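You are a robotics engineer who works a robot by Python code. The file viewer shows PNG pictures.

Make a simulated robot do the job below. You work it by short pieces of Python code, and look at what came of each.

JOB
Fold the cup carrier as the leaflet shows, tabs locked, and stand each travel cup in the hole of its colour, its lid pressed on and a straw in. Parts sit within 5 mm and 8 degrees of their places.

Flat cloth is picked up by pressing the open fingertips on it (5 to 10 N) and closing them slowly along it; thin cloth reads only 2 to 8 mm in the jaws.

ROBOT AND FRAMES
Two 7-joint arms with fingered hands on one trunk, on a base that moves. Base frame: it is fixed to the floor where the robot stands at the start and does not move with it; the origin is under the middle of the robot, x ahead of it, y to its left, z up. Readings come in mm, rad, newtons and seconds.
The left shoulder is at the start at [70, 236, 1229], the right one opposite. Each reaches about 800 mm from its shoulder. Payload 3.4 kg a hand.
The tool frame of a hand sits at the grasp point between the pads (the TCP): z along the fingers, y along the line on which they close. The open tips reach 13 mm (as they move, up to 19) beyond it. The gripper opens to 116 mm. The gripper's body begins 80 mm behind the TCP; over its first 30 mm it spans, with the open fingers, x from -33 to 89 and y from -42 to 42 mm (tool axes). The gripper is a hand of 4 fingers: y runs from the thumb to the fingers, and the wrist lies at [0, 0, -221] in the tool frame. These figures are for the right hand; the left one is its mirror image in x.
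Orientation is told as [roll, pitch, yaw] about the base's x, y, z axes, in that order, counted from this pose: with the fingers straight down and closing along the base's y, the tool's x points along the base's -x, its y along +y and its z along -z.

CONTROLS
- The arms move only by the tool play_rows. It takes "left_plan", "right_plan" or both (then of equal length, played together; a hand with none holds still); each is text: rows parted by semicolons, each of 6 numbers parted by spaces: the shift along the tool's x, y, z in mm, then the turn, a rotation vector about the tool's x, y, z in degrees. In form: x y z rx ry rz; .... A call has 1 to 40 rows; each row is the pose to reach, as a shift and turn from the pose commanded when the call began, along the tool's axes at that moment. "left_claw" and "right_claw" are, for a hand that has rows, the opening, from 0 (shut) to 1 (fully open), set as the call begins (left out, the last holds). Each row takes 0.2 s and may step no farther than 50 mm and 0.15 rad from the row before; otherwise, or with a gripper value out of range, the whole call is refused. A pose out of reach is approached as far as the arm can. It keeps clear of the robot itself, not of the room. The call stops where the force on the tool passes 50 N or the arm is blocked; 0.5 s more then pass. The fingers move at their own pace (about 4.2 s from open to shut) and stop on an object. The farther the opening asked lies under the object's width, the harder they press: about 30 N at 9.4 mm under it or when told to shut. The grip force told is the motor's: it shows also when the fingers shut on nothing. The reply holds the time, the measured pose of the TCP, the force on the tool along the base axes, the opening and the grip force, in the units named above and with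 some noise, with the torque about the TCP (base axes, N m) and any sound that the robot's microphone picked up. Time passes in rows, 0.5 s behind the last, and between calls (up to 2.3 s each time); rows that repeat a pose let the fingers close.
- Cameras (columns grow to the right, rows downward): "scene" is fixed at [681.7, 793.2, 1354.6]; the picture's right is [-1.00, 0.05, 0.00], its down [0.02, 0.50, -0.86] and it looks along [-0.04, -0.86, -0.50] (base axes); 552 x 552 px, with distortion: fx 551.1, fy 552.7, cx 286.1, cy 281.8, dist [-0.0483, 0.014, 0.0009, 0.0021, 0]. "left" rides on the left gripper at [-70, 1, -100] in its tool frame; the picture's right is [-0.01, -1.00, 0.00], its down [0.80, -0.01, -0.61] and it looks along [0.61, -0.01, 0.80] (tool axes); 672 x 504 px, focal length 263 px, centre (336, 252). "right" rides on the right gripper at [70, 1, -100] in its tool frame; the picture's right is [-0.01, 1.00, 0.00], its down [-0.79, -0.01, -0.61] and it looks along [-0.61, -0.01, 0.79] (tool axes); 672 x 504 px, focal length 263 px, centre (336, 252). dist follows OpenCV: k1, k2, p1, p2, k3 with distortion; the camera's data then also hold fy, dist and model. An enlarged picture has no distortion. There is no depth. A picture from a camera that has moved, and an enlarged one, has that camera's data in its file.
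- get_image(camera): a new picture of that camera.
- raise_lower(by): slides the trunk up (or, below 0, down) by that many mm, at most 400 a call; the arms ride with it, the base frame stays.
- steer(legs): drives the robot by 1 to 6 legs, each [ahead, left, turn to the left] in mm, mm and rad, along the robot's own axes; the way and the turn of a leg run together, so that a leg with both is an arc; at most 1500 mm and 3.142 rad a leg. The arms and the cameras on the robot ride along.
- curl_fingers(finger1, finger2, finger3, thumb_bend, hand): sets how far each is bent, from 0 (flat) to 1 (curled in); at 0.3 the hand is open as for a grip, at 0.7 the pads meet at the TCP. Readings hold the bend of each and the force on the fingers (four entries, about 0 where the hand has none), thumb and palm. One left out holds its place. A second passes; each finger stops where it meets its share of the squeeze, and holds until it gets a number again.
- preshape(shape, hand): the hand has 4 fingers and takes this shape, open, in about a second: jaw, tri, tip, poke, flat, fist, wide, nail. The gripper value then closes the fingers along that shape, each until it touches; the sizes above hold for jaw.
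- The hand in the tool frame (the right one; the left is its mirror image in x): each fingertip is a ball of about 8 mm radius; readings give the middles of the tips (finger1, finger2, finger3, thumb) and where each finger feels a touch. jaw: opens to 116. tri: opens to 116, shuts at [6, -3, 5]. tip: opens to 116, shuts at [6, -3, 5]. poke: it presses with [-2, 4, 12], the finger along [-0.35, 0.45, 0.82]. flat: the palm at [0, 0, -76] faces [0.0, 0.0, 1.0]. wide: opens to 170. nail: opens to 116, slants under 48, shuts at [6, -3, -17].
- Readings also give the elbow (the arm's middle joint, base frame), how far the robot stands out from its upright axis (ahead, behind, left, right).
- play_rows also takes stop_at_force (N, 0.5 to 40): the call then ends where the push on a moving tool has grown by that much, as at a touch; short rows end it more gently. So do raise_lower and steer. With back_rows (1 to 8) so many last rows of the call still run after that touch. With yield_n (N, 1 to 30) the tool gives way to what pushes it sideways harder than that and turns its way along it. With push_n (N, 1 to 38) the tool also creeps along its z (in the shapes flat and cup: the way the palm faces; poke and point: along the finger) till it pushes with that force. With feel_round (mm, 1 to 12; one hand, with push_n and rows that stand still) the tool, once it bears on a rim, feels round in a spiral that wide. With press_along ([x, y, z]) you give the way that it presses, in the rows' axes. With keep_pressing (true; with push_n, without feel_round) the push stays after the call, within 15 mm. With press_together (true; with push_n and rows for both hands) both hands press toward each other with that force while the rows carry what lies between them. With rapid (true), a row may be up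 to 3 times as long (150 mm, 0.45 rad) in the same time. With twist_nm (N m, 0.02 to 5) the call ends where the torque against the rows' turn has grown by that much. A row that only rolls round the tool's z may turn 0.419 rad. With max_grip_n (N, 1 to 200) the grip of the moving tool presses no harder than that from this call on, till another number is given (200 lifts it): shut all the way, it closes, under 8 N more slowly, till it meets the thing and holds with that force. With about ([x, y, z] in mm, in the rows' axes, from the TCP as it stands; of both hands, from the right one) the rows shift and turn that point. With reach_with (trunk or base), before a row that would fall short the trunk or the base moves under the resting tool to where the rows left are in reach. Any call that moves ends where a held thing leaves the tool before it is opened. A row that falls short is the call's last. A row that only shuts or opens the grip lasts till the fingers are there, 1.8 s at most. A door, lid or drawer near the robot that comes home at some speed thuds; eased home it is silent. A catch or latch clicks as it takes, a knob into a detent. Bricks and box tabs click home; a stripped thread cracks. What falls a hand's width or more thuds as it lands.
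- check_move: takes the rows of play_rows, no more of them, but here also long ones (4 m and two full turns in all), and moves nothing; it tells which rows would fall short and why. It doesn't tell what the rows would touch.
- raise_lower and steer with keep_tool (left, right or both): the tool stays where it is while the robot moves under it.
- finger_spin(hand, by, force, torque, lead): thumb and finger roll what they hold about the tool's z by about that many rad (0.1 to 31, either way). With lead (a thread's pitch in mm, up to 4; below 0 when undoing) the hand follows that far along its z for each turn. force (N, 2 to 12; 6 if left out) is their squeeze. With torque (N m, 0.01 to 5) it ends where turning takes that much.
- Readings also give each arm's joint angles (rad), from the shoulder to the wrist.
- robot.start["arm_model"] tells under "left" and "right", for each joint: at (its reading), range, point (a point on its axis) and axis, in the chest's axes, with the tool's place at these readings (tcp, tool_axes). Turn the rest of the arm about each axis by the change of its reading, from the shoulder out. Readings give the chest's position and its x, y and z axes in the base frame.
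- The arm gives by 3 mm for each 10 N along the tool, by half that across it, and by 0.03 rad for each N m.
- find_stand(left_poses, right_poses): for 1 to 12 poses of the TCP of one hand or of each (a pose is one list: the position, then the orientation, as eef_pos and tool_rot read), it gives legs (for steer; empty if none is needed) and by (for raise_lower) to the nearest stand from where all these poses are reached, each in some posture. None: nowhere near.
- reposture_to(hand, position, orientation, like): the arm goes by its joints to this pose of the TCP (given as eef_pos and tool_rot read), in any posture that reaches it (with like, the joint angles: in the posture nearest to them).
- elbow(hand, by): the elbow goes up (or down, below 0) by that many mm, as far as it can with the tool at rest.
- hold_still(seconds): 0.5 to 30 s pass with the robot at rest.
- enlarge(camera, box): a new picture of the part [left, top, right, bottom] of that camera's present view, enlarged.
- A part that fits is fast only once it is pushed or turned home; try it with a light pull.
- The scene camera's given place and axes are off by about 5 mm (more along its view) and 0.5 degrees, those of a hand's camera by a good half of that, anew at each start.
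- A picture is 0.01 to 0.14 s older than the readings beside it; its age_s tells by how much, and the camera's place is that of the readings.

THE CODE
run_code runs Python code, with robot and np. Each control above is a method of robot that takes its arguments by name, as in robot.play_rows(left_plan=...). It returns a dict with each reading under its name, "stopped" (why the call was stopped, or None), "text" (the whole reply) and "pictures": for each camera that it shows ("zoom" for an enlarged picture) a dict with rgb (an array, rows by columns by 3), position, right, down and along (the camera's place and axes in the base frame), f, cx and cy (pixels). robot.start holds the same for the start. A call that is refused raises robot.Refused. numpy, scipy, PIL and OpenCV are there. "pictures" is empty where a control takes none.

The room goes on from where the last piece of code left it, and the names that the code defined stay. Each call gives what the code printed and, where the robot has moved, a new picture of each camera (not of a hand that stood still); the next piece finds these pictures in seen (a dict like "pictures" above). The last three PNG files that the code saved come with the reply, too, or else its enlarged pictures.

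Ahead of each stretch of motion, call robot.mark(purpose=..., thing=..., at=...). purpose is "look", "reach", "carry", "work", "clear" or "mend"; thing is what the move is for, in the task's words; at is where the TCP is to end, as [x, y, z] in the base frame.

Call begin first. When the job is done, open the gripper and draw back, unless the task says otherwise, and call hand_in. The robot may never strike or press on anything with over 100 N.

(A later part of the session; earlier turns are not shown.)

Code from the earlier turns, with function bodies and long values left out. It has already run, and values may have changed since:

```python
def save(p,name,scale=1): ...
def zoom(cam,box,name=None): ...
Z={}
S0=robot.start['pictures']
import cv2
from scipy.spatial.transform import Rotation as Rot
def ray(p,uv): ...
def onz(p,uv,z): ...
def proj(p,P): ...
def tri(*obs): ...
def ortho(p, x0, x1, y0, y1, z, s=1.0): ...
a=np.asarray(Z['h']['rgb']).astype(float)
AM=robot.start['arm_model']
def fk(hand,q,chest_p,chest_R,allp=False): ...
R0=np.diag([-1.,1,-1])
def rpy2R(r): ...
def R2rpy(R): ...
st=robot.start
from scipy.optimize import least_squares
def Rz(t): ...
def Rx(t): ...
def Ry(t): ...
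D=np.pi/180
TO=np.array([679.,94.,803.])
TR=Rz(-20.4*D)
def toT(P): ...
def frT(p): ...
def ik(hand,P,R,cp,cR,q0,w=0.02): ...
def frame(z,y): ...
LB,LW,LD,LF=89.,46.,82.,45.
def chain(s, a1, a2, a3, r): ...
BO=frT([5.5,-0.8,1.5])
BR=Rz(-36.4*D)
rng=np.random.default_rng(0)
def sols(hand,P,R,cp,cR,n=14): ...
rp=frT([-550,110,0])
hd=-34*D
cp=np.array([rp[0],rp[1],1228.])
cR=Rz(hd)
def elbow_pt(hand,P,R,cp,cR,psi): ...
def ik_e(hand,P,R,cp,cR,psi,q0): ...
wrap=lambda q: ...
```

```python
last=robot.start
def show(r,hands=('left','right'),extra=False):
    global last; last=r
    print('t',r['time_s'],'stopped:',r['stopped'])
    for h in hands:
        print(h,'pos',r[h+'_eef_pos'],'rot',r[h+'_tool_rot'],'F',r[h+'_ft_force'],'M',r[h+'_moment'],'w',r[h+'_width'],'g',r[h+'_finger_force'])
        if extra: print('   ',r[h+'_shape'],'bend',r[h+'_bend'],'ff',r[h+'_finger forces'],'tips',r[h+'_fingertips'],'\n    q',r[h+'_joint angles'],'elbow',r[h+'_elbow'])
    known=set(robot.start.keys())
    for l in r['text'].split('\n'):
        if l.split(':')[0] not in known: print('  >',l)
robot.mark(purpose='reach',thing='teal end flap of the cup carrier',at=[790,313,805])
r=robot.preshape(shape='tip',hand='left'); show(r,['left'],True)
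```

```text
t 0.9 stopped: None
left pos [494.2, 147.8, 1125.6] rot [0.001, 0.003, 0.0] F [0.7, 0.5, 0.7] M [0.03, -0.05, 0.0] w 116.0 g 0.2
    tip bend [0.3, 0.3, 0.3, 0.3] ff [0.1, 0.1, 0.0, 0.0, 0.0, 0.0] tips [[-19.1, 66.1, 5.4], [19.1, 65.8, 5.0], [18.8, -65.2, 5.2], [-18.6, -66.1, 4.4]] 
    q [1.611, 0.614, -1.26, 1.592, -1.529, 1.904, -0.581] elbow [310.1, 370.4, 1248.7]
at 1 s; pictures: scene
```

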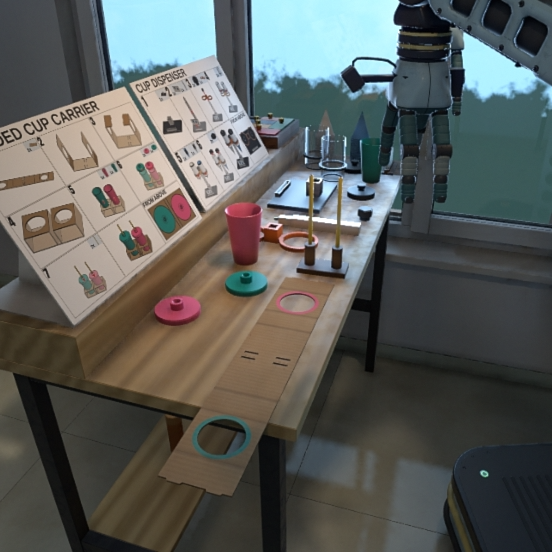

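```python
BR=Rz(-35.4*D); BO=frT([0,0,1.5])
for da,hz in [(-530,1228),(-530,1150),(-500,1228)]:
    cp=BO+BR@[da,0,0]; cp[2]=hz; cR=BR; print('stand',da,hz,cp)
    for p in (0,25):
        q=np.array([0.1,0.66,-0.88,1.33,-1.7,-0.8,2.5])
        for an in [(0,0,0),(45,0,0),(90,0,0),(90,0,45),(90,0,90),(90,45,90),(90,90,90)]:
            b,z=chain(1,*an,23); P=BO+BR@[-45,b,z]; R=BR@Rx(sum(an)*D)@frame([np.cos(p*D),np.sin(p*D),0],[0,0,1])
            q,e,d=ik_e('left',P,R,cp,cR,55*D,q)
            if sum(an)%90==0: print('  ',p,an,q,round(e,1),round(d))
    R=BR@Rx(25*D)@frame([0,0,-1],[-1,0,0]); P=BO+BR@[0,15,20]
    print('hold',R[:,2],ik_e('right',P,R,cp,cR,80*D,np.array([0.8,0.8,1.2,1,1,1,0])))
```

```text
stand -530 1228 [ 246.982  401.019 1228.   ]
   0 (0, 0, 0) [-0.085  0.619 -0.789  1.469 -1.75  -0.852  2.387] 0.0 467
   0 (90, 0, 0) [ 0.028  0.472 -0.94   1.973 -1.256 -0.998 -0.033] 0.0 367
   0 (90, 0, 90) [ 0.042  0.387 -0.978  1.849 -1.335 -1.002 -1.545] 0.0 394
   0 (90, 90, 90) [ 0.093  0.086 -1.033  1.25  -1.656 -1.023 -2.737] 0.0 502
   25 (0, 0, 0) [ 0.047  0.403 -0.911  1.363 -1.414 -1.267  2.076] 0.0 485
   25 (90, 0, 0) [ 0.066  0.357 -0.954  1.562 -1.959 -1.122  0.564] 0.0 451
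   25 (90, 0, 90) [-0.022  0.625 -0.806  1.937 -1.415 -0.443 -1.297] 0.0 375
   25 (90, 90, 90) [ 0.156  0.19  -1.048  1.616 -0.86  -1.071 -3.349] 0.0 441
hold [ 0.245  0.344 -0.906] (array([ 1.062,  0.238, -1.399,  1.038,  4.605,  1.063,  0.683]), np.float64(0.00014118580538364711), np.float64(529.7229824014577))
stand -530 1150 [ 246.982  401.019 1150.   ]
   0 (0, 0, 0) [-0.194  0.753 -0.666  1.832 -1.508 -0.79   2.103] 0.0 398
   0 (90, 0, 0) [ 0.13   0.517 -0.949  2.202 -1.026 -1.114 -0.282] 0.0 314
   0 (90, 0, 90) [ 0.125  0.436 -0.992  2.094 -1.114 -1.102 -1.804] 0.0 339
   0 (90, 90, 90) [ 0.089  0.188 -1.048  1.609 -1.443 -1.037 -3.051] 0.0 442
   25 (0, 0, 0) [ 0.001  0.532 -0.863  1.732 -1.292 -1.293  1.823] 0.0 418
   25 (90, 0, 0) [ 0.081  0.446 -0.941  1.868 -1.771 -1.042  0.305] 0.0 390
   25 (90, 0, 90) [ 0.02   0.697 -0.759  2.187 -0.892 -0.508 -1.77 ] 0.0 317
   25 (90, 90, 90) [ 0.239  0.239 -1.072  1.867 -0.7   -1.263 -3.52 ] 0.0 390
hold [ 0.245  0.344 -0.906] (array([ 1.193,  0.322, -1.395,  1.228,  4.656,  1.169,  0.816]), np.float64(0.00011427314438340624), np.float64(504.97530529331993))
stand -500 1228 [ 271.436  383.641 1228.   ]
   0 (0, 0, 0) [-0.177  0.645 -0.77   1.536 -1.779 -0.89   2.382] 0.0 455
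   0 (90, 0, 0) [-0.068  0.487 -0.94   2.04  -1.329 -1.014 -0.033] 0.0 352
   0 (90, 0, 90) [-0.05   0.402 -0.98   1.915 -1.404 -1.019 -1.547] 0.0 380
   0 (90, 90, 90) [ 0.011  0.109 -1.035  1.323 -1.701 -1.048 -2.754] 0.0 491
   25 (0, 0, 0) [-0.037  0.431 -0.902  1.441 -1.452 -1.3    2.073] 0.0 472
   25 (90, 0, 0) [-0.02   0.38  -0.95   1.635 -2.003 -1.142  0.544] 0.0 437
   25 (90, 0, 90) [-0.122  0.647 -0.792  2.011 -1.476 -0.469 -1.293] 0.0 358
   25 (90, 90, 90) [ 0.07   0.207 -1.054  1.689 -0.925 -1.094 -3.352] 0.0 427
hold [ 0.245  0.344 -0.906] (array([ 1.018,  0.326, -1.395,  1.237,  4.525,  1.06 ,  0.805]), np.float64(0.0001039271163103072), np.float64(503.70074258858807))
at 1 s; pictures: none, as the robot has not moved
```

```python
def leg_to(x,y,h,cur=None):
    x0,y0,h0=cur if cur is not None else last['robot x, y, heading']
    d=Rz(-h0)[:2,:2]@np.array([x-x0,y-y0]); th=h-h0
    if abs(th)<1e-4: return [float(d[0]),float(d[1]),0.0]
    V=np.array([[np.sin(th),-(1-np.cos(th))],[1-np.cos(th),np.sin(th)]])/th
    l=np.linalg.solve(V,d); return [round(float(l[0]),1),round(float(l[1]),1),round(float(th),4)]
lg=leg_to(238,388,-35*D); print(lg)
robot.mark(purpose='reach',thing='cup carrier blank',at=[684,108,820])
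r=robot.steer(legs=[lg]); show(r,extra=True); print(r['robot x, y, heading'],r['chest position'])
```

```text
[111.5, 450.7, -0.6149]
t 3.8 stopped: None
left pos [722.0, 209.7, 1125.5] rot [0.002, 0.001, -0.626] F [0.5, -0.1, -0.5] M [0.0, -0.01, 0.01] w 116.0 g 0.0
    tip bend [0.3, 0.3, 0.3, 0.3] ff [0.0, 0.1, 0.1, 0.0, 0.0, 0.0] tips [[-19.1, 66.1, 5.4], [19.1, 65.8, 5.0], [18.8, -65.2, 5.2], [-18.6, -66.1, 4.4]] 
    q [1.611, 0.616, -1.258, 1.595, -1.529, 1.904, -0.579] elbow [706.7, 501.9, 1247.4]
right pos [429.3, 15.7, 1145.0] rot [0.001, 0.002, -0.624] F [-0.2, 0.3, 0.5] M [-0.01, 0.0, 0.03] w 115.8 g 0.1
    jaw bend [0.3, 0.3, 0.3, 0.3] ff [0.0, 0.0, 0.1, 0.0, 0.1, 0.0] tips [[18.5, 66.5, 5.9], [-19.7, 66.2, 4.9], [-19.3, -66.5, 5.5], [19.3, -65.7, 5.3]] 
    q [-0.25, 2.532, 0.576, 2.126, -0.691, 1.225, 2.379] elbow [138.2, -16.2, 1453.2]
[235.7, 378.0, -0.625] [239.5, 376.0, 1229.4]
at 4 s; pictures: scene, right, left
```

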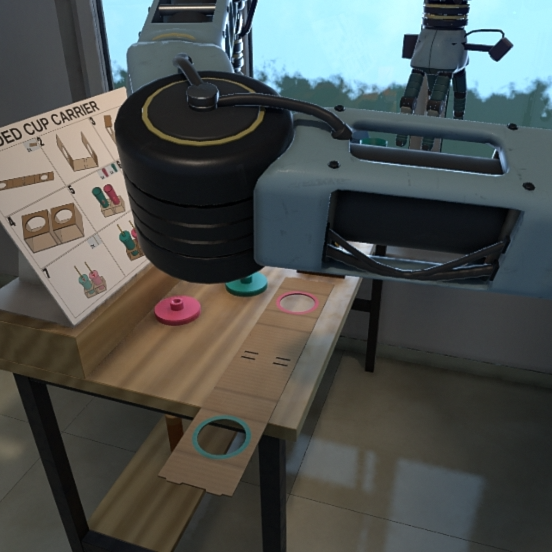

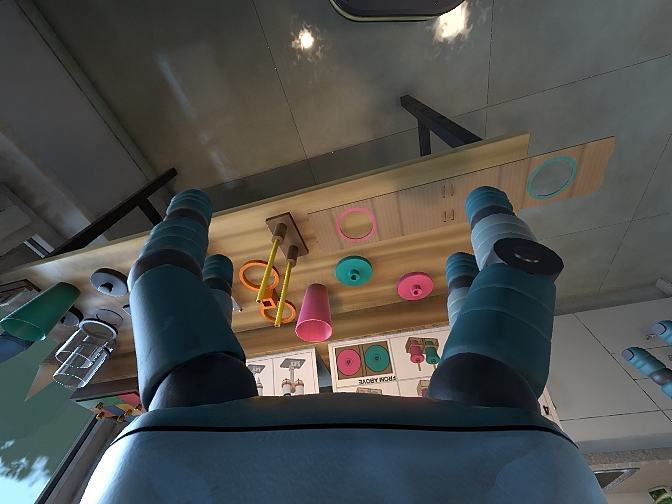

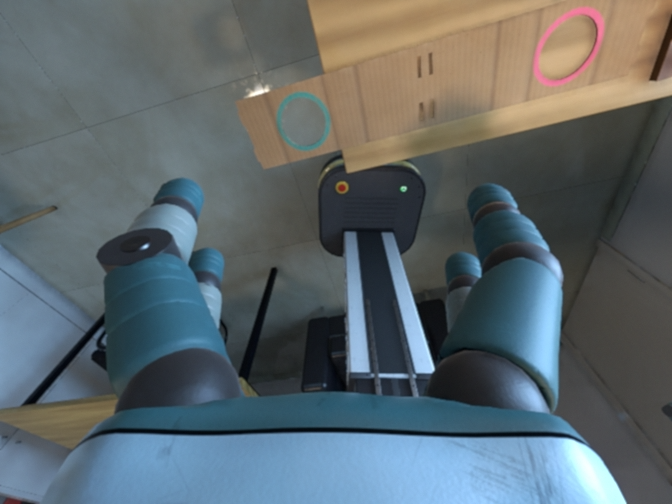

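```python
S1=dict(seen)
Z['l2']=zoom('left',[225,20,455,192],'a.png')
Z['l3']=zoom('left',[405,0,672,200],'b.png')
Z['r4']=zoom('right',[420,110,630,267],'c.png')
```

```text
at 4 s; pictures: a.png, b.png, c.png
```

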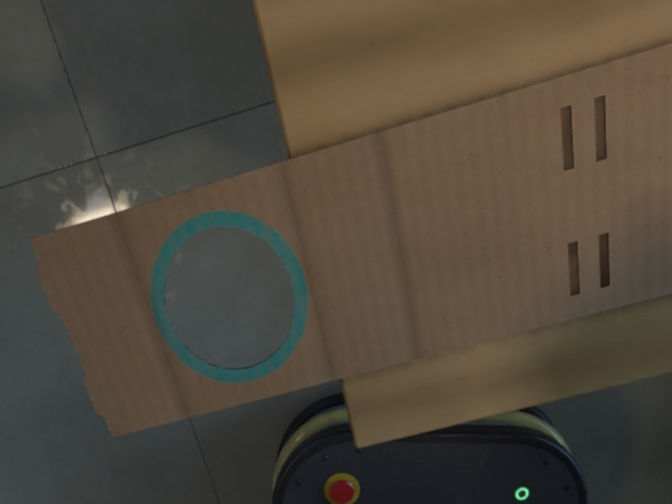

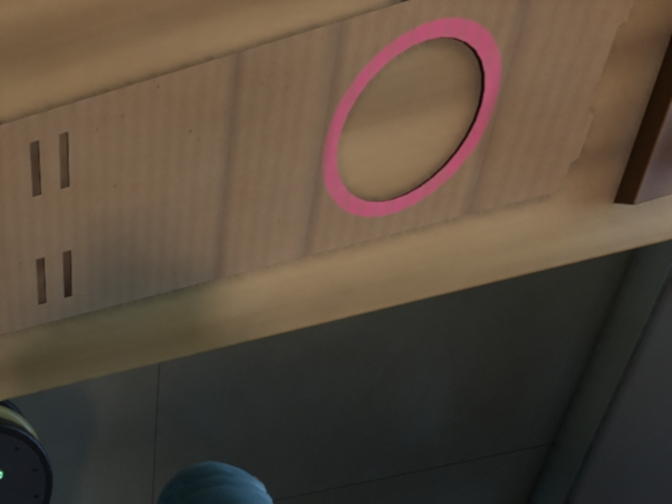

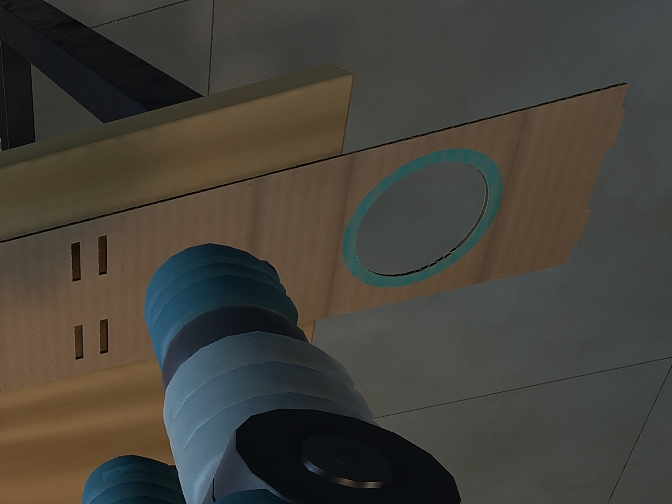

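```python
Z['r5']=zoom('right',[245,190,455,347],'a.png')
Z['r6']=zoom('right',[0,250,180,385],'b.png')
```

```text
at 4 s; pictures: a.png, b.png
```

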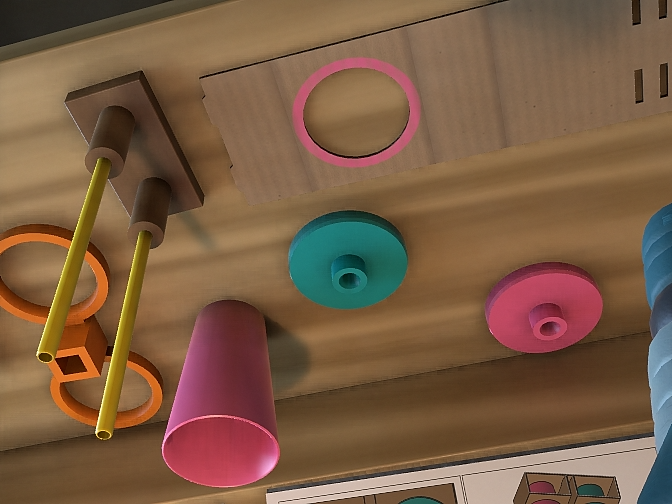

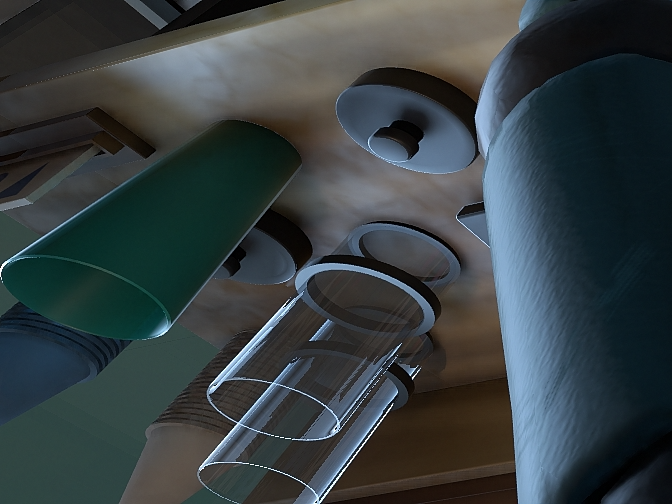

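```python
CAL={'s':np.zeros(6),'l':np.zeros(6),'r':np.zeros(6)}
def cal(p,c=None,x=None):
    if x is None: x=CAL[c]
    A=np.stack([p['right'],p['down'],p['along']],1); U,_,Vt=np.linalg.svd(A); A=U@Vt
    q=dict(p); q['position']=np.array(p['position'])+A@x[:3]; A2=A@Rot.from_rotvec(x[3:]*D).as_matrix()
    q['right'],q['down'],q['along']=A2.T; return q
def C(k): return cal(Z[k],k[0])
OBS={'pn':dict(l1=(362,195),r1=(298,123),s1=(548,63),l3=(558,194),r5=(199,78)),
'pf':dict(r1=(244,238),s1=(326,32),r5=(241,206)),
'tn':dict(s4=(377,486),l2=(112,437),r4=(627,85)),
'tf':dict(s4=(38,393),l2=(32,239),r4=(566,264)),
'sfp':dict(s1=(169,379),l2=(601,128),r4=(78.5,342),r5=(638.5,86)),
'sft':dict(s1=(153,404),l2=(567.5,137.5),r4=(104,336)),
'snp':dict(s1=(313.5,408),l2=(604,260),r4=(76,262)),
'snt':dict(s1=(300.5,434),l2=(573.5,268.5),r4=(102.5,255)),
'tc':dict(s2=(384,388),l2=(357,447),r4=(353,75)),
'lidT':dict(r1=(276,339),s1=(143,22),r5=(350,279)),
'lidP':dict(r1=(377,443),s2=(110,94),r5=(550,328)),
'st1':dict(r1=(209,324),s3=(360,215),r5=(45.5,357)),
'st2':dict(r1=(175,407),s3=(280,209),r5=(103.5,435)),
'cupP':dict(r1=(122,438),s3=(94,303),r5=(221,451))}
names=list(OBS)
X0=np.array([tri(*[(Z[k],uv) for k,uv in OBS[n].items()])[0] for n in names])
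flat=['pn','pf','sfp','sft','snp','snt']
def res(x):
    cs={'s':x[0:6],'l':x[6:12],'r':x[12:18]}; X=x[18:].reshape(-1,3); out=[]
    cams={k:cal(Z[k],x=cs[k[0]]) for k in {k for n in names for k in OBS[n]}}
    for n,P in zip(names,X):
        for k,uv in OBS[n].items(): out+=list((proj(cams[k],P)-np.array(uv))/(1.0 if k[0]!='s' else 1.5))
    zs=np.array([X[names.index(n),2] for n in flat]); out+=list((zs-zs.mean())/0.2)
    out+=list(cs['s']/[4,4,7,.4,.4,.4])+list(cs['l']/[2,2,3,.25,.25,.25])+list(cs['r']/[2,2,3,.25,.25,.25])
    return np.array(out)
s=least_squares(res,np.r_[np.zeros(18),X0.ravel()])
print(s.x[:18].reshape(3,6),np.sqrt(np.mean(s.fun**2)))
CAL={'s':s.x[0:6],'l':s.x[6:12],'r':s.x[12:18]}
PT=dict(zip(names,s.x[18:].reshape(-1,3)))
for n in names: print(n,PT[n],toT(PT[n]))
def orthoF(p,O,R,a0,a1,b0,b1,z,s=2.0):
    xs=np.arange(a1,a0,-1/s); ys=np.arange(b1,b0,-1/s)
    X,Y=np.meshgrid(xs,ys,indexing='ij')
    uv=proj(p,O+np.stack([X,Y,np.full_like(X,z)],-1)@R.T).astype(np.float32)
    return cv2.remap(np.asarray(p['rgb']).astype(np.uint8),uv[...,0],uv[...,1],cv2.INTER_CUBIC)
zc=PT['sfp'][2]
save(orthoF(C('l2'),TO,TR,-120,80,-20,280,zc-803,4),'a.png')
save(orthoF(C('r5'),TO,TR,-120,80,-300,0,zc-803,4),'b.png')
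```

```text
[[-3.184  2.212  7.912 -0.127  0.365  0.226]
 [-0.924 -0.841 -1.74   0.232  0.253 -0.423]
 [-1.463 -0.024 -2.145  0.002  0.057  0.226]] 0.832557837377043
pn [ 540.23  -131.709  802.81 ] [ -51.39  -259.925   -0.19 ]
pf [ 631.579 -168.419  802.684] [  47.025 -262.49    -0.316]
tn [725.203 353.398 803.898] [-47.114 259.234   0.898]
tf [817.303 318.094 803.751] [ 51.516 258.248   0.751]
sfp [701.736  76.558 802.757] [27.39  -8.423 -0.243]
sft [707.098  90.27  802.75 ] [27.636  6.298 -0.25 ]
snp [651.686  95.745 802.772] [-26.209  -7.886  -0.228]
snt [656.707 109.434 802.751] [-26.274   6.695  -0.249]
tc [641.306 246.238 799.385] [-88.396 129.55   -3.615]
lidT [ 711.575 -141.323  823.35 ] [ 112.559 -209.21    20.35 ]
lidP [834.97  -52.365 823.975] [197.207 -82.818  20.975]
st1 [ 529.933 -187.678  999.432] [ -41.533 -315.973  196.432]
st2 [ 582.899 -204.744  999.594] [  14.06  -313.506  196.594]
cupP [ 713.871 -248.981  912.872] [ 152.238 -309.315  109.872]
at 4 s; pictures: a.png, b.png
```

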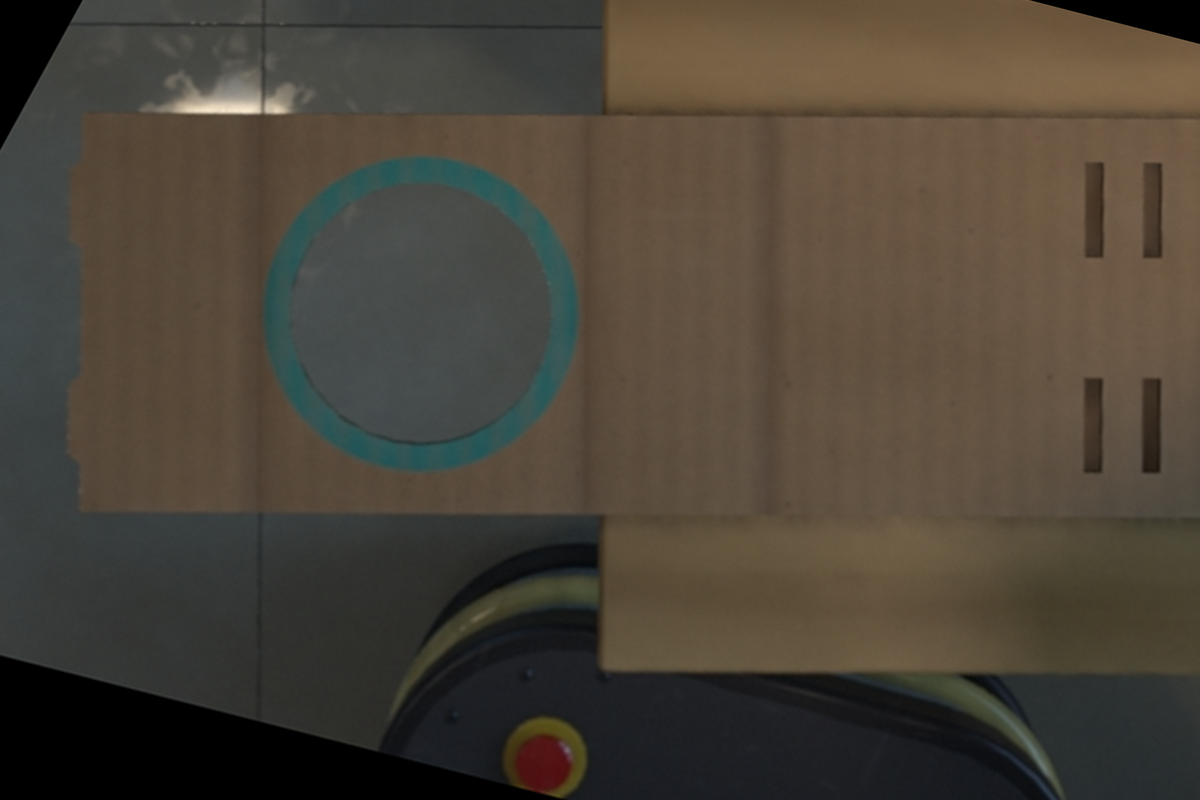

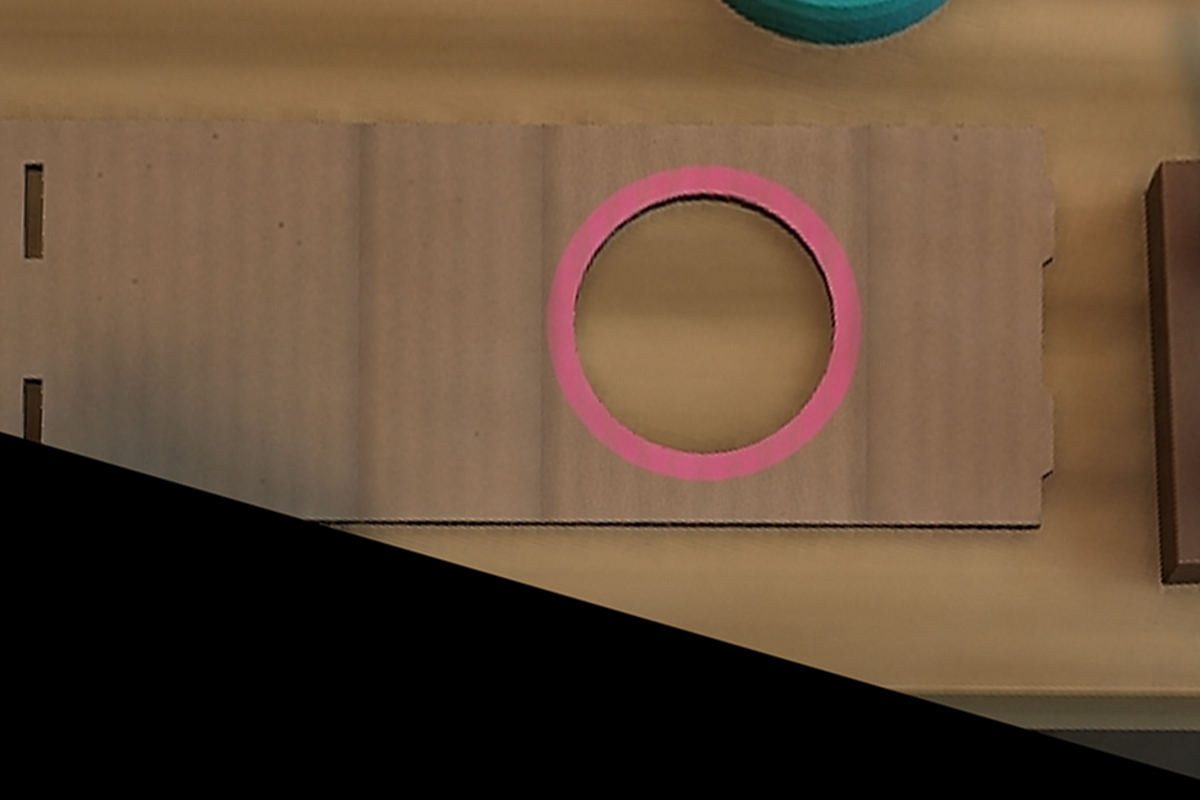

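```python
LB,LW,LD,LF=88.7,46.,81.4,44.2
BO=frT([0.6,-0.8,0]); BO[2]=801.4; BR=Rz(-20.8*D)
TO=np.array([BO[0],BO[1],800.]); TR=BR.copy()
def B(p): return BO+BR@np.asarray(p,float)
def toB(P): return BR.T@(np.asarray(P)-BO)
def meas(h,r=None):
    r=r or last; return np.array(r[h+'_eef_pos'],float),rpy2R(r[h+'_tool_rot'])
CMD={h:meas(h) for h in ('left','right')}
def chest(): return np.array(last['chest position']),np.array(last['chest axes']).T
def rows(h,poses):
    P0,Rc=CMD[h]; out=[]
    for P,R in poses:
        out.append(' '.join('%.2f'%v for v in np.r_[Rc.T@(P-P0),Rot.from_matrix(Rc.T@R).as_rotvec()/D]))
    return '; '.join(out)
def slerp(Ra,Rb,t): return Ra@Rot.from_rotvec(Rot.from_matrix(Ra.T@Rb).as_rotvec()*t).as_matrix()
def ang(Ra,Rb): return np.linalg.norm(Rot.from_matrix(Ra.T@Rb).as_rotvec())
def path(start,wps,v=35.,w=0.12,n=None,smooth=2,ease=True):
    pts=[start]+list(wps)
    for k in range(smooth if len(pts)>2 else 0):
        new=[pts[0]]
        for i in range(len(pts)-1):
            (Pa,Ra),(Pb,Rb)=pts[i],pts[i+1]
            if i>0: new.append((Pa*.75+Pb*.25,slerp(Ra,Rb,.25)))
            if i<len(pts)-2: new.append((Pa*.25+Pb*.75,slerp(Ra,Rb,.75)))
        pts=new+[pts[-1]]
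    c=np.r_[0,np.cumsum([max(np.linalg.norm(b[0]-a[0])/v,ang(a[1],b[1])/w,1e-6) for a,b in zip(pts[:-1],pts[1:])])]
    def prof(n):
        s=np.ones(n)
        if ease and n>=4: s[0]=.5; s[-1]=.35; s[-2]=.75
        return s
    if n is None:
        n=max(1,int(np.ceil(c[-1])))
        while prof(n).sum()<c[-1]: n+=1
    s=np.cumsum(prof(n)); s=s/s[-1]*c[-1]; out=[]
    for x in s:
        i=min(np.searchsorted(c,x,side='right')-1,len(pts)-2); t=min((x-c[i])/(c[i+1]-c[i]),1)
        out.append((pts[i][0]*(1-t)+pts[i+1][0]*t,slerp(pts[i][1],pts[i+1][1],t)))
    return out
def resync(h,r=None):
    r=r or last; P,R=meas(h,r); F=R.T@np.array(r[h+'_ft_force'])
    CMD[h]=(P-R@(F*np.array([.15,.15,.3])),R)
def play(left=None,right=None,extra=False,**kw):
    global last
    pl={h:p for h,p in (('left',left),('right',right)) if p is not None}
    n=max(len(p) for p in pl.values())
    for h in pl: pl[h]=list(pl[h])+[pl[h][-1]]*(n-len(pl[h]))
    for i in range(0,n,40):
        a={h+'_plan':rows(h,pl[h][i:i+40]) for h in pl}
        r=robot.play_rows(**a,**kw); last=r
        kw={k:v for k,v in kw.items() if not k.endswith('claw')}
        for h in pl:
            CMD[h]=pl[h][i:i+40][-1]
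            if r['stopped'] or any(k in kw for k in ('push_n','yield_n')): resync(h,r)
        if r['stopped']: break
    show(r,extra=extra); return r
def check(left=None,right=None):
    a={h+'_plan':rows(h,p) for h,p in (('left',left),('right',right)) if p is not None}
    r=robot.check_move(**a); print(r['text']); return r
def Lpose(an,r=23,a=-43,p=0,dz=0):
    # pinch point (tool [-6,-3,5]) on the teal flap
    b,z=chain(1,*an,r); R=BR@Rx(sum(an)*D)@frame([np.cos(p*D),np.sin(p*D),0],[0,0,1])
    return B([a,b,z+dz])-R@np.array([-6,-3,5.]),R
cp,cR=chest()
P1,R1=Lpose((0,0,0),a=-150); P1=P1+BR@[0,25,25]
q1,e,d=ik_e('left',P1,R1,cp,cR,55*D,np.array([0.1,0.66,-0.88,1.33,-1.7,-0.8,2.5])); print(q1,e,d)
q0=np.array(last['left_joint angles'])
for t in np.linspace(0,1,9):
    P,R,pts=fk('left',q0+(q1-q0)*t,cp,cR,True); print(toT(P),toT(pts[5]),toT(pts[3]))
Rh=BR@Rx(25*D)@frame([0,0,-1],[-1,0,0])
Ph=B([0,25,9.4+25])-Rh@np.array([19,0,5.])
print(toT(Ph),toT(CMD['right'][0]))
pr=path(CMD['right'],[(Ph+[0,0,110],Rh),(Ph,Rh)]); print(len(pr)); check(right=pr)
```

```text
[-0.576  0.646 -0.775  1.804 -1.787 -1.3    2.202] 0.00015199114223810368 403.5045442947292
[ -3.432 125.056 327.818] [ -3.979 125.129 549.22 ] [-120.219  388.243  448.606]
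[ -7.83   47.577 245.379] [  7.77  124.327 452.467] [-123.978  390.778  385.311]
[-18.915 -12.751 188.576] [ -1.147 130.119 356.777] [-143.658  397.665  325.578]
[-25.599 -45.937 150.13 ] [-29.742 142.192 266.789] [-177.742  408.487  273.632]
[-26.04  -44.854 119.314] [-76.131 159.988 186.767] [-223.694  422.553  233.117]
[-27.75   -6.794  88.337] [-137.623  182.723  120.434] [-278.138  438.95   206.847]
[-43.376  65.262  56.959] [-210.839  209.427   70.811] [-337.109  456.605  196.599]
[-84.291 162.26   33.13 ] [-291.86   238.979   40.081] [-396.337  474.366  202.995]
[-155.   270.1   29.4] [-376.402  270.155   29.482] [-451.555  491.082  225.459]
[-0.    40.107 48.361] [-206.227 -161.071  345.   ]
19
right hand would fall short: row 10, 11, 12, 13, 14, 15, 16, 17, 18, 19 (row 10: joint 1, 2 at its end (1 is at the shoulder); short by 20.0 mm and 0.105 rad; another posture of the arm reaches the last pose; with reach_with the robot looks for a place from which the rows are in reach)
right fingertips at the last pose, as now bent (base frame): [[628.0, 141.0, 836.0], [640.0, 173.0, 853.0], [764.0, 126.0, 853.0], [751.0, 94.0, 837.0]]
at 4 s; pictures: scene
```

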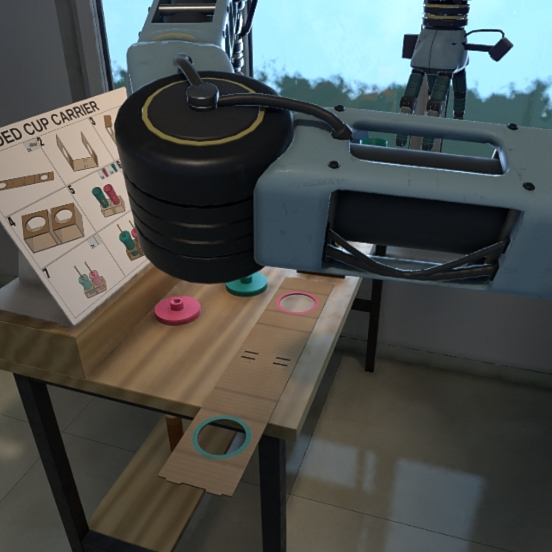

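```python
def simj(h,q1,n=9):
    cp,cR=chest(); q0=np.array(last[h+'_joint angles'])
    for t in np.linspace(0,1,n):
        P,R,pts=fk(h,q0+(q1-q0)*t,cp,cR,True); print(toT(P).round(),toT(pts[5]).round(),toT(pts[3]).round())
PhA=Ph+BR@[-20,-20,150]
qr,e,d=ik_e('right',PhA,Rh,cp,cR,80*D,np.array([1.06,0.24,-1.4,1.04,-1.68,1.06,0.68])); print(qr,e,d)
simj('right',qr)
qr2,e,d=ik_e('right',PhA,Rh,cp,cR,115*D,qr); print(qr2,e,d)
simj('right',qr2)
# left by rows: orientation from the joint path, position on a safe line
pl=[]
q0=np.array(last['left_joint angles'])
Pa=CMD['left'][0]; Pm=frT([-150,240,220])
for t in np.linspace(0,1,25)[1:]:
    P,R=fk('left',q0+(q1-q0)*t,cp,cR); pl.append(((1-t)**2*Pa+2*t*(1-t)*Pm+t*t*P1,R))
check(left=pl)
fold=[Lpose(an) for an in [(0,0,0),(45,0,0),(90,0,0),(90,0,45),(90,0,90),(90,45,90),(90,90,90)]]
r=check(left=pl+fold); print(r.keys())
print(ang(CMD['left'][1],R1))
```

```text
[ 1.388  0.29  -1.402  1.307 -1.443  1.347  0.706] 0.00011786169170173425 493.3805869322147
[-207. -160.  346.] [-208. -160.  567.] [-468. -297.  649.]
[-183. -251.  385.] [-231. -280.  599.] [-528. -346.  607.]
[-179. -324.  382.] [-261. -380.  580.] [-563. -382.  541.]
[-166. -356.  342.] [-266. -442.  520.] [-563. -404.  465.]
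[-132. -335.  288.] [-231. -453.  448.] [-528. -409.  397.]
[ -85. -266.  244.] [-164. -410.  393.] [-466. -397.  350.]
[ -45. -166.  219.] [ -91. -321.  371.] [-390. -366.  333.]
[-25. -62. 207.] [ -38. -201.  378.] [-318. -318.  347.]
[-20.  20. 198.] [-20. -74. 399.] [-264. -255.  385.]
[ 1.784  0.242 -1.985  1.307 -0.882  1.025  0.557] 0.00010333751046475047 493.3805869322147
[-207. -160.  346.] [-208. -160.  567.] [-468. -297.  649.]
[-184. -249.  386.] [-236. -293.  597.] [-537. -346.  606.]
[-176. -313.  383.] [-270. -397.  565.] [-573. -383.  535.]
[-153. -326.  347.] [-266. -449.  492.] [-565. -405.  457.]
[-108. -280.  304.] [-214. -438.  419.] [-516. -410.  395.]
[ -62. -188.  275.] [-138. -370.  376.] [-441. -396.  366.]
[-38. -81. 253.] [ -72. -267.  368.] [-361. -363.  375.]
[-33.  -1. 225.] [ -34. -159.  380.] [-296. -311.  416.]
[-20.  20. 198.] [-20. -74. 399.] [-260. -245.  476.]
left hand would fall short: row 17, 18, 19, 20, 21, 22, 23, 24 (row 17: joint 4 at its end (1 is at the shoulder); short by 7.0 mm and 2.635 rad; another posture of the arm reaches the last pose; with reach_with the robot looks for a place from which the rows are in reach)
left fingertips at the last pose, as now bent (base frame): [[628.0, 382.0, 895.0], [642.0, 418.0, 895.0], [642.0, 417.0, 763.0], [628.0, 382.0, 763.0]]
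left hand would fall short: row 17, 18, 19, 20, 21, 22, 23, 24, 25, 26, 27, 28, 29, 30, 31 (row 17: joint 4 at its end (1 is at the shoulder); short by 7.0 mm and 2.635 rad; another posture of the arm reaches the last pose; with reach_with the robot looks for a place from which the rows are in reach)
left fingertips at the last pose, as now bent (base frame): [[666.0, 181.0, 838.0], [666.0, 180.0, 800.0], [619.0, 57.0, 800.0], [619.0, 57.0, 838.0]]
dict_keys(['stopped', 'text', 'left hand would fall short', 'left fingertips at the last pose, as now bent (base frame)', 'pictures'])
1.9489953844690708
at 4 s; pictures: scene
```

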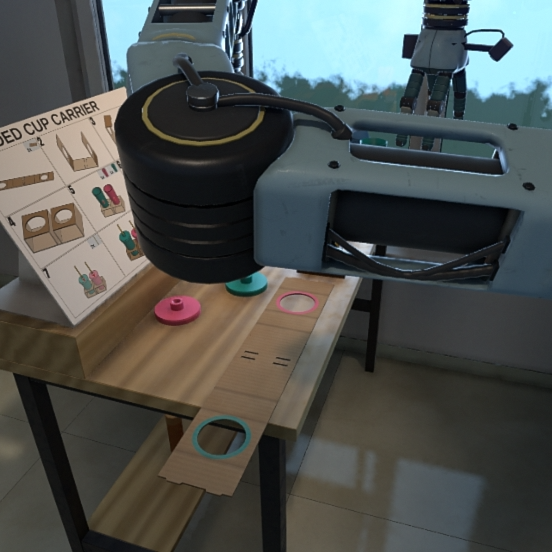

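```python
def chk(h,p):
    r=robot.check_move(**{h+'_plan':rows(h,p)}); return r['text'].split('\n')[0]
P1,R1=Lpose((0,0,0),a=-95); P1=P1+BR@[0,15,0]
for nm,mid in dict(a=[-40,290,250],b=[-20,330,150],c=[-80,280,200],d=[0,200,150]).items():
    Pm=frT(mid)
    for mode in (0,1):
        pl=[]
        for t in np.linspace(0,1,21)[1:]:
            R=fk('left',q0+(q1-q0)*t,cp,cR)[1] if mode else slerp(CMD['left'][1],R1,t)
            pl.append(((1-t)**2*Pa+2*t*(1-t)*Pm+t*t*P1,R))
        print(nm,mode,chk('left',pl+fold))
for tgt in ([-70,300,120],[-90,330,100]):
    qq,e,d=ik_e('left',frT(tgt),R1,cp,cR,55*D,q1); print(qq,d); simj('left',qq)
```

```text
a 0 left hand would fall short: row 14, 15, 16, 17, 18, 19, 20, 21, 22, 23, 24, 25, 26, 27 (row 14: joint 3, 5 at its end (1 is at the shoulder); short by 5.0 mm and 0.035 rad; another posture of the arm reaches the last pose; with reach_with the robot looks for a place from which the rows are in reach)
a 1 left hand would fall short: row 14, 15, 16, 17, 18, 19, 20, 21, 22, 23, 24, 25, 26, 27 (row 14: joint 4 at its end (1 is at the shoulder); short by 6.0 mm and 1.937 rad; another posture of the arm reaches the last pose; with reach_with the robot looks for a place from which the rows are in reach)
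b 0 left hand would fall short: row 13, 14, 15, 16, 17, 18, 19, 20, 21, 22, 23, 24, 25, 26, 27 (row 13: joint 3, 5 at its end (1 is at the shoulder); short by 7.0 mm and 0.035 rad; another posture of the arm reaches the last pose; with reach_with the robot looks for a place from which the rows are in reach)
b 1 left hand would fall short: row 14, 15, 16, 17, 18, 19, 20, 21, 22, 23, 24, 25, 26, 27 (row 14: joint 3, 5 at its end (1 is at the shoulder); short by 5.0 mm and 1.868 rad; another posture of the arm reaches the last pose; with reach_with the robot looks for a place from which the rows are in reach)
c 0 left hand would fall short: row 14, 15, 16, 17, 18, 19, 20, 21, 22, 23, 24, 25, 26, 27 (row 14: joint 3, 5, 6 at its end (1 is at the shoulder); short by 5.0 mm and 0.035 rad; another posture of the arm reaches the last pose; with reach_with the robot looks for a place from which the rows are in reach)
c 1 left hand would fall short: row 14, 15, 16, 17, 18, 19, 20, 21, 22, 23, 24, 25, 26, 27 (row 14: joint 4, 5 at its end (1 is at the shoulder); short by 5.0 mm and 1.885 rad; another posture of the arm reaches the last pose; with reach_with the robot looks for a place from which the rows are in reach)
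d 0 left hand would fall short: row 15, 16, 17, 18, 19, 20, 21, 22, 23, 24, 25, 26, 27 (row 15: joint 3, 5 at its end (1 is at the shoulder); short by 8.0 mm and 0.035 rad; another posture of the arm reaches the last pose; with reach_with the robot looks for a place from which the rows are in reach)
d 1 left hand would fall short: row 14, 15, 16, 17, 18, 19, 20, 21, 22, 23, 24, 25, 26, 27 (row 14: joint 3, 5 at its end (1 is at the shoulder); short by 7.0 mm and 1.641 rad; another posture of the arm reaches the last pose; with reach_with the robot looks for a place from which the rows are in reach)
[-0.637  0.86  -0.497  2.157 -1.493 -1.129  2.014] 324.42696076861694
[ -3. 125. 328.] [ -4. 125. 549.] [-120.  388.  449.]
[-20.  52. 257.] [  2. 132. 462.] [-126.  398.  385.]
[-38.  -3. 219.] [ -9. 146. 380.] [-148.  412.  328.]
[-43. -31. 202.] [-35. 165. 305.] [-183.  430.  281.]
[-32. -23. 192.] [-73. 189. 241.] [-228.  451.  247.]
[-17.  20. 176.] [-120.  215.  189.] [-279.  473.  228.]
[-10.  95. 154.] [-175.  244.  152.] [-331.  495.  225.]
[-26. 193. 131.] [-233.  272.  129.] [-381.  516.  237.]
[-70. 300. 120.] [-291.  300.  120.] [-423.  535.  263.]
[-0.752  0.885 -0.445  2.099 -1.584 -1.15   2.165] 338.2653895744787
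[ -3. 125. 328.] [ -4. 125. 549.] [-120.  388.  449.]
[-16.  55. 253.] [  5. 135. 458.] [-127.  399.  382.]
[-29.   3. 208.] [ -5. 152. 370.] [-151.  415.  323.]
[-31. -19. 183.] [-31. 175. 290.] [-190.  434.  275.]
[-21.  -5. 163.] [-72. 202. 222.] [-238.  457.  243.]
[-10.  45. 140.] [-124.  233.  167.] [-292.  480.  227.]
[-13. 126. 116.] [-184.  266.  128.] [-346.  503.  229.]
[-39. 226.  99.] [-248.  299.  106.] [-395.  525.  247.]
[-90. 330. 100.] [-311.  330.  100.] [-435.  544.  279.]
at 4 s; pictures: scene
```

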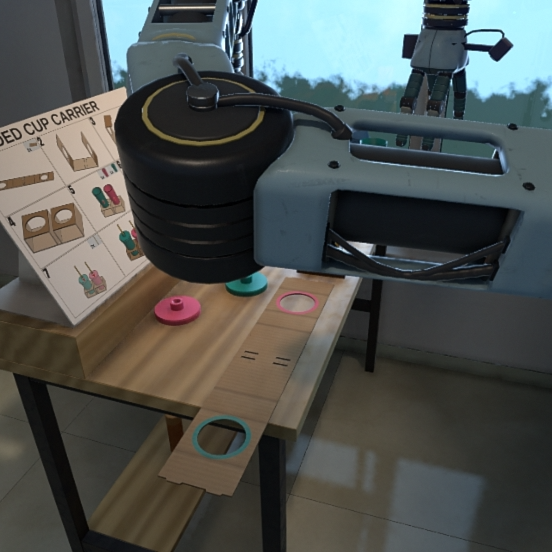

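```python
def repost(h,P,R,like):
    global last
    r=robot.reposture_to(hand=h,position=[float(x) for x in P],orientation=[float(x) for x in R2rpy(R)],like=[float(x) for x in like]); last=r
    CMD[h]=(np.array(P),R) if not r['stopped'] else meas(h,r)
    show(r,[h],True); print('err',meas(h)[0]-P,ang(meas(h)[1],R)); return r
def mark(p,t,P): robot.mark(purpose=p,thing=t,at=[round(float(x),1) for x in P])
PL=frT([-105,280,125]); qq,e,d=ik_e('left',PL,R1,cp,cR,55*D,q1); print(qq)
mark('reach','teal end flap of the cup carrier',Lpose((0,0,0))[0])
r=repost('left',PL,R1,qq)
cp,cR=chest()
qr2,e,d=ik_e('right',PhA,Rh,cp,cR,100*D,qr)
mark('reach','base of the cup carrier, to hold it down',Ph-[0,0,25])
r=repost('right',PhA,Rh,qr2)
```

```text
[-0.676  0.819 -0.577  2.205 -1.576 -1.193  1.967]
t 7.5 stopped: None
left pos [681.3, 391.2, 924.9] rot [1.573, -0.001, -1.935] F [0.3, 1.1, -0.5] M [0.02, 0.02, 0.0] w 116.1 g 0.1
    tip bend [0.3, 0.3, 0.3, 0.3] ff [0.0, 0.0, 0.0, 0.0, 0.1, 0.0] tips [[-19.1, 66.1, 5.4], [19.1, 65.8, 5.0], [18.8, -65.2, 5.2], [-18.6, -66.1, 4.4]] 
    q [-0.684, 0.808, -0.567, 2.204, -1.588, -1.182, 1.967] elbow [456.7, 744.3, 1056.7]
err [ 0.743 -0.878 -0.1  ] 0.0026897311161126996
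t 11.6 stopped: None
right pos [668.1, 119.5, 998.2] rot [0.003, -0.436, 1.205] F [-0.2, 0.8, 0.6] M [0.0, -0.04, 0.01] w 115.8 g 0.1
    jaw bend [0.3, 0.3, 0.3, 0.3] ff [0.0, 0.1, 0.0, 0.0, 0.0, 0.0] tips [[18.5, 66.5, 5.9], [-19.7, 66.2, 4.9], [-19.3, -66.5, 5.5], [19.3, -65.7, 5.3]] 
    q [1.611, 0.298, -1.719, 1.316, -1.155, 1.164, 0.656] elbow [342.3, -55.5, 1234.2]
err [ 0.373  0.561 -0.161] 0.0031233691723667593
at 12 s; pictures: scene, right, left
```

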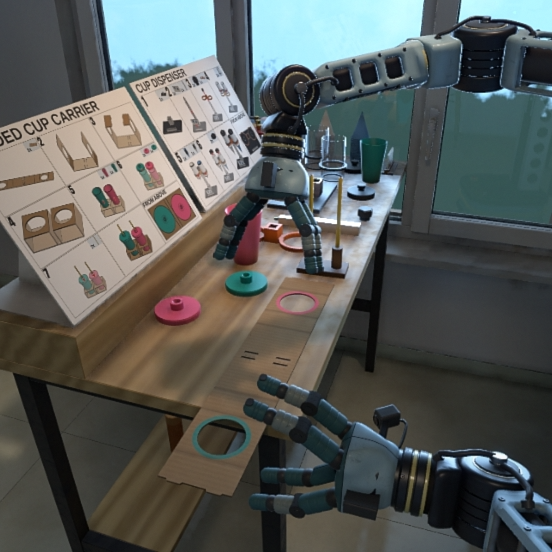

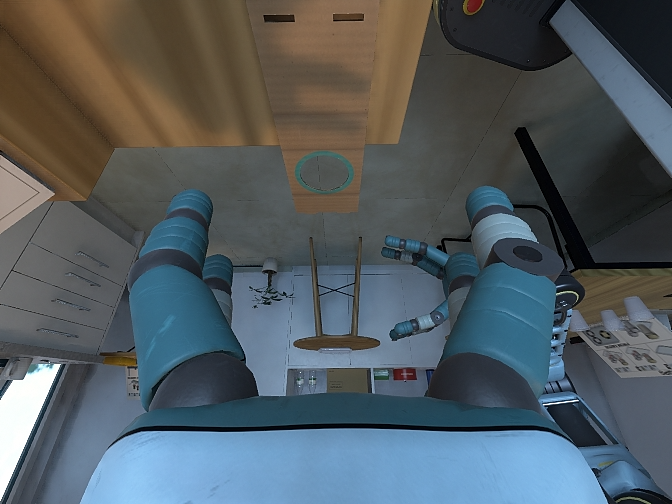

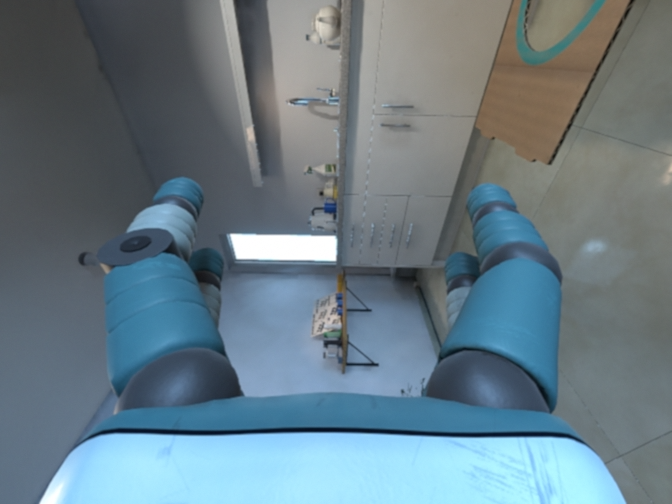

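```python
Pp,Rp=Lpose((0,0,0),a=-40,dz=1)
Ph=B([0,25,9.4+12])-Rh@np.array([19,0,11.])
pl=path(CMD['left'],[(Pp+BR@[-55,5,0],Rp),(Pp,Rp)],n=14)
pr=path(CMD['right'],[(Ph+[0,0,60],Rh),(Ph,Rh)],n=14)
# trial of the later fold, in the turned frame
BO0,BR0=BO.copy(),BR.copy()
piv=B([0,25,0])
def turned(th,sh=0): 
    return piv+Rz(th*D)@(BO0-piv)+BR0@[sh,0,0], Rz(th*D)@BR0
BO,BR=turned(-14.5)
fold=[Lpose(an) for an in [(0,0,0),(45,0,0),(90,0,0),(90,0,45),(90,0,90),(90,45,90),(90,90,90)]]
print('pink flap near edge',toT(B([-49.7,-238,0])),'far corner',toT(B([49.7,-263,0])))
BO,BR=BO0.copy(),BR0.copy()
print(chk('left',pl+fold)); print(chk('right',pr))
mark('reach','teal end flap and base of the cup carrier',Pp)
r=play(left=pl,right=pr,left_claw=0.25,right_claw=0.47,extra=True)
```

```text
pink flap near edge [-113.967 -217.179    1.4  ] far corner [ -23.993 -266.27     1.4  ]
left hand would fall short: row 20, 21 (row 20: joint 7 at its end (1 is at the shoulder); short by 11.0 mm and 0.96 rad; another posture of the arm reaches the last pose; with reach_with the robot looks for a place from which the rows are in reach)
every row is in reach
t 15.5 stopped: None
left pos [724.4, 338.6, 805.8] rot [1.573, 0.001, -1.931] F [0.1, 0.6, 0.3] M [0.01, 0.0, 0.0] w 28.4 g 0.0
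    tip bend [0.6, 0.6, 0.6, 0.6] ff [0.0, 0.1, 0.0, 0.0, 0.0, 0.0] tips [[-19.3, 22.6, 4.9], [19.0, 23.3, 5.0], [18.8, -21.5, 4.1], [-19.1, -22.5, 4.7]] 
    q [-0.307, 0.508, -0.698, 1.588, -1.709, -1.084, 2.194] elbow [456.1, 652.6, 986.4]
right pos [690.9, 128.5, 841.7] rot [0.003, -0.436, 1.205] F [0.4, 0.4, -0.6] M [0.02, 0.01, 0.03] w 54.2 g 0.2
    jaw bend [0.51, 0.52, 0.52, 0.51] ff [0.0, 0.1, 0.1, 0.0, 0.0, 0.0] tips [[18.9, 34.1, 5.0], [-19.2, 35.2, 5.6], [-19.6, -34.9, 5.2], [18.6, -35.3, 4.2]] 
    q [1.297, 0.068, -1.785, 0.895, -1.223, 1.005, 0.417] elbow [372.8, -1.2, 1147.3]
  > left joints allow a turn about the tool's z of: [5.76, -0.698]
  > right joints allow a turn about the tool's z of: [2.618, -3.316]
at 15 s; pictures: scene, right, left
```

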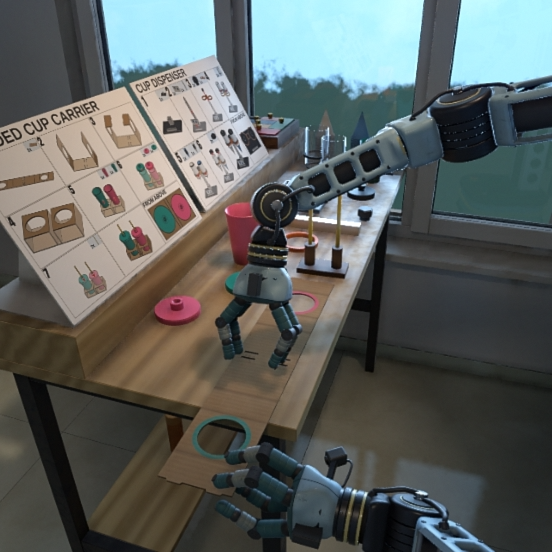

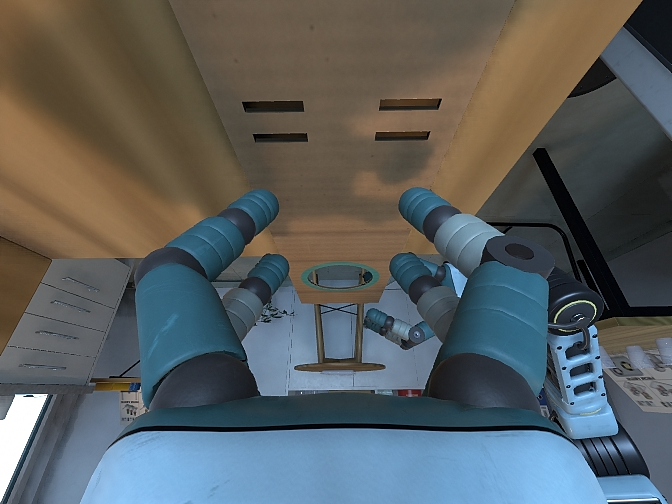

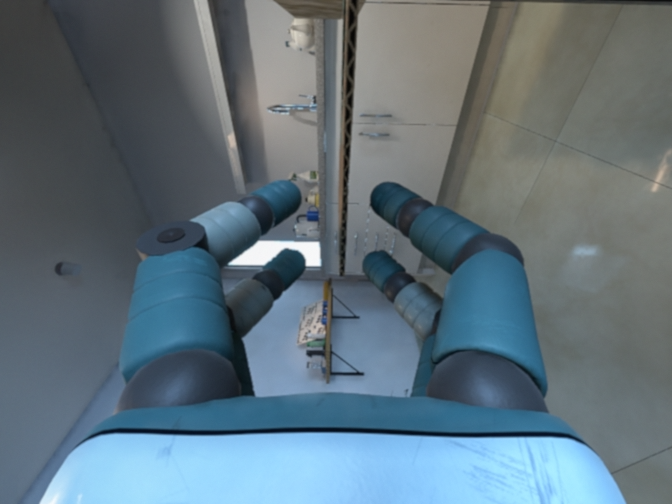

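```python
def Lpose(an,r=26,a=-43,p=0,dz=0,db=0,dth=0):
    b,z=chain(1,*an,r); R=BR@Rx((sum(an)+dth)*D)@frame([np.cos(p*D),np.sin(p*D),0],[0,0,1])
    return B([a,b+db,z+dz])-R@np.array([19,0,5.]),R
Z['r7']=seen['right']; Z['l7']=seen['left']
for uv in [(273,106),(410,104),(281,137.5),(402,135.5)]: print(toB(onz(C('r7'),uv,802.8)))
Pp,Rp=Lpose((0,0,0),dz=0.9)
mark('reach','teal end flap of the cup carrier',Pp)
pl=path(CMD['left'],[(Pp,Rp)],n=2)
r=play(left=pl+[pl[-1]]*5,left_claw=0,max_grip_n=20,extra=True)
```

```text
[25.306 -4.361  1.4  ]
[-27.989  -4.339   1.4  ]
[24.992 10.067  1.4  ]
[-27.917   9.946   1.4  ]
t 17.3 stopped: None
left pos [713.6, 317.8, 803.2] rot [1.573, 0.001, -1.931] F [0.6, 0.4, 0.4] M [-0.01, 0.0, 0.0] w 0.0 g 20.1
    tip bend [0.71, 0.71, 0.71, 0.71] ff [18.2, 17.9, 17.0, 0.0, 19.6, 0.0] tips [[-18.9, 6.7, 4.5], [19.0, 5.6, 2.6], [19.7, -7.0, 2.9], [-19.1, -5.9, 3.9]] 
    q [-0.279, 0.449, -0.724, 1.555, -1.726, -1.094, 2.166] elbow [450.5, 643.6, 978.3]
right pos [690.9, 128.5, 841.7] rot [0.003, -0.436, 1.205] F [-0.8, -0.5, 0.2] M [-0.04, 0.01, -0.03] w 54.2 g 0.1
    jaw bend [0.51, 0.52, 0.52, 0.51] ff [0.0, 0.0, 0.1, 0.0, 0.0, 0.1] tips [[18.9, 34.1, 5.0], [-19.2, 35.2, 5.6], [-19.6, -34.9, 5.2], [18.6, -35.3, 4.2]] 
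    q [1.297, 0.068, -1.785, 0.895, -1.223, 1.005, 0.417] elbow [372.8, -1.2, 1147.3]
  > left_mean force: [0.09, -0.31, -0.1]
  > left_touch: [[-18.7, 2.6, 3.3], [18.0, 1.6, 2.7], [19.4, -1.9, 2.5], [-17.5, -1.1, 4.3]]
  > right_mean force: [-0.08, -0.06, 0.09]
  > left joints allow a turn about the tool's z of: [5.585, -0.698]
at 17 s; pictures: scene, left
```

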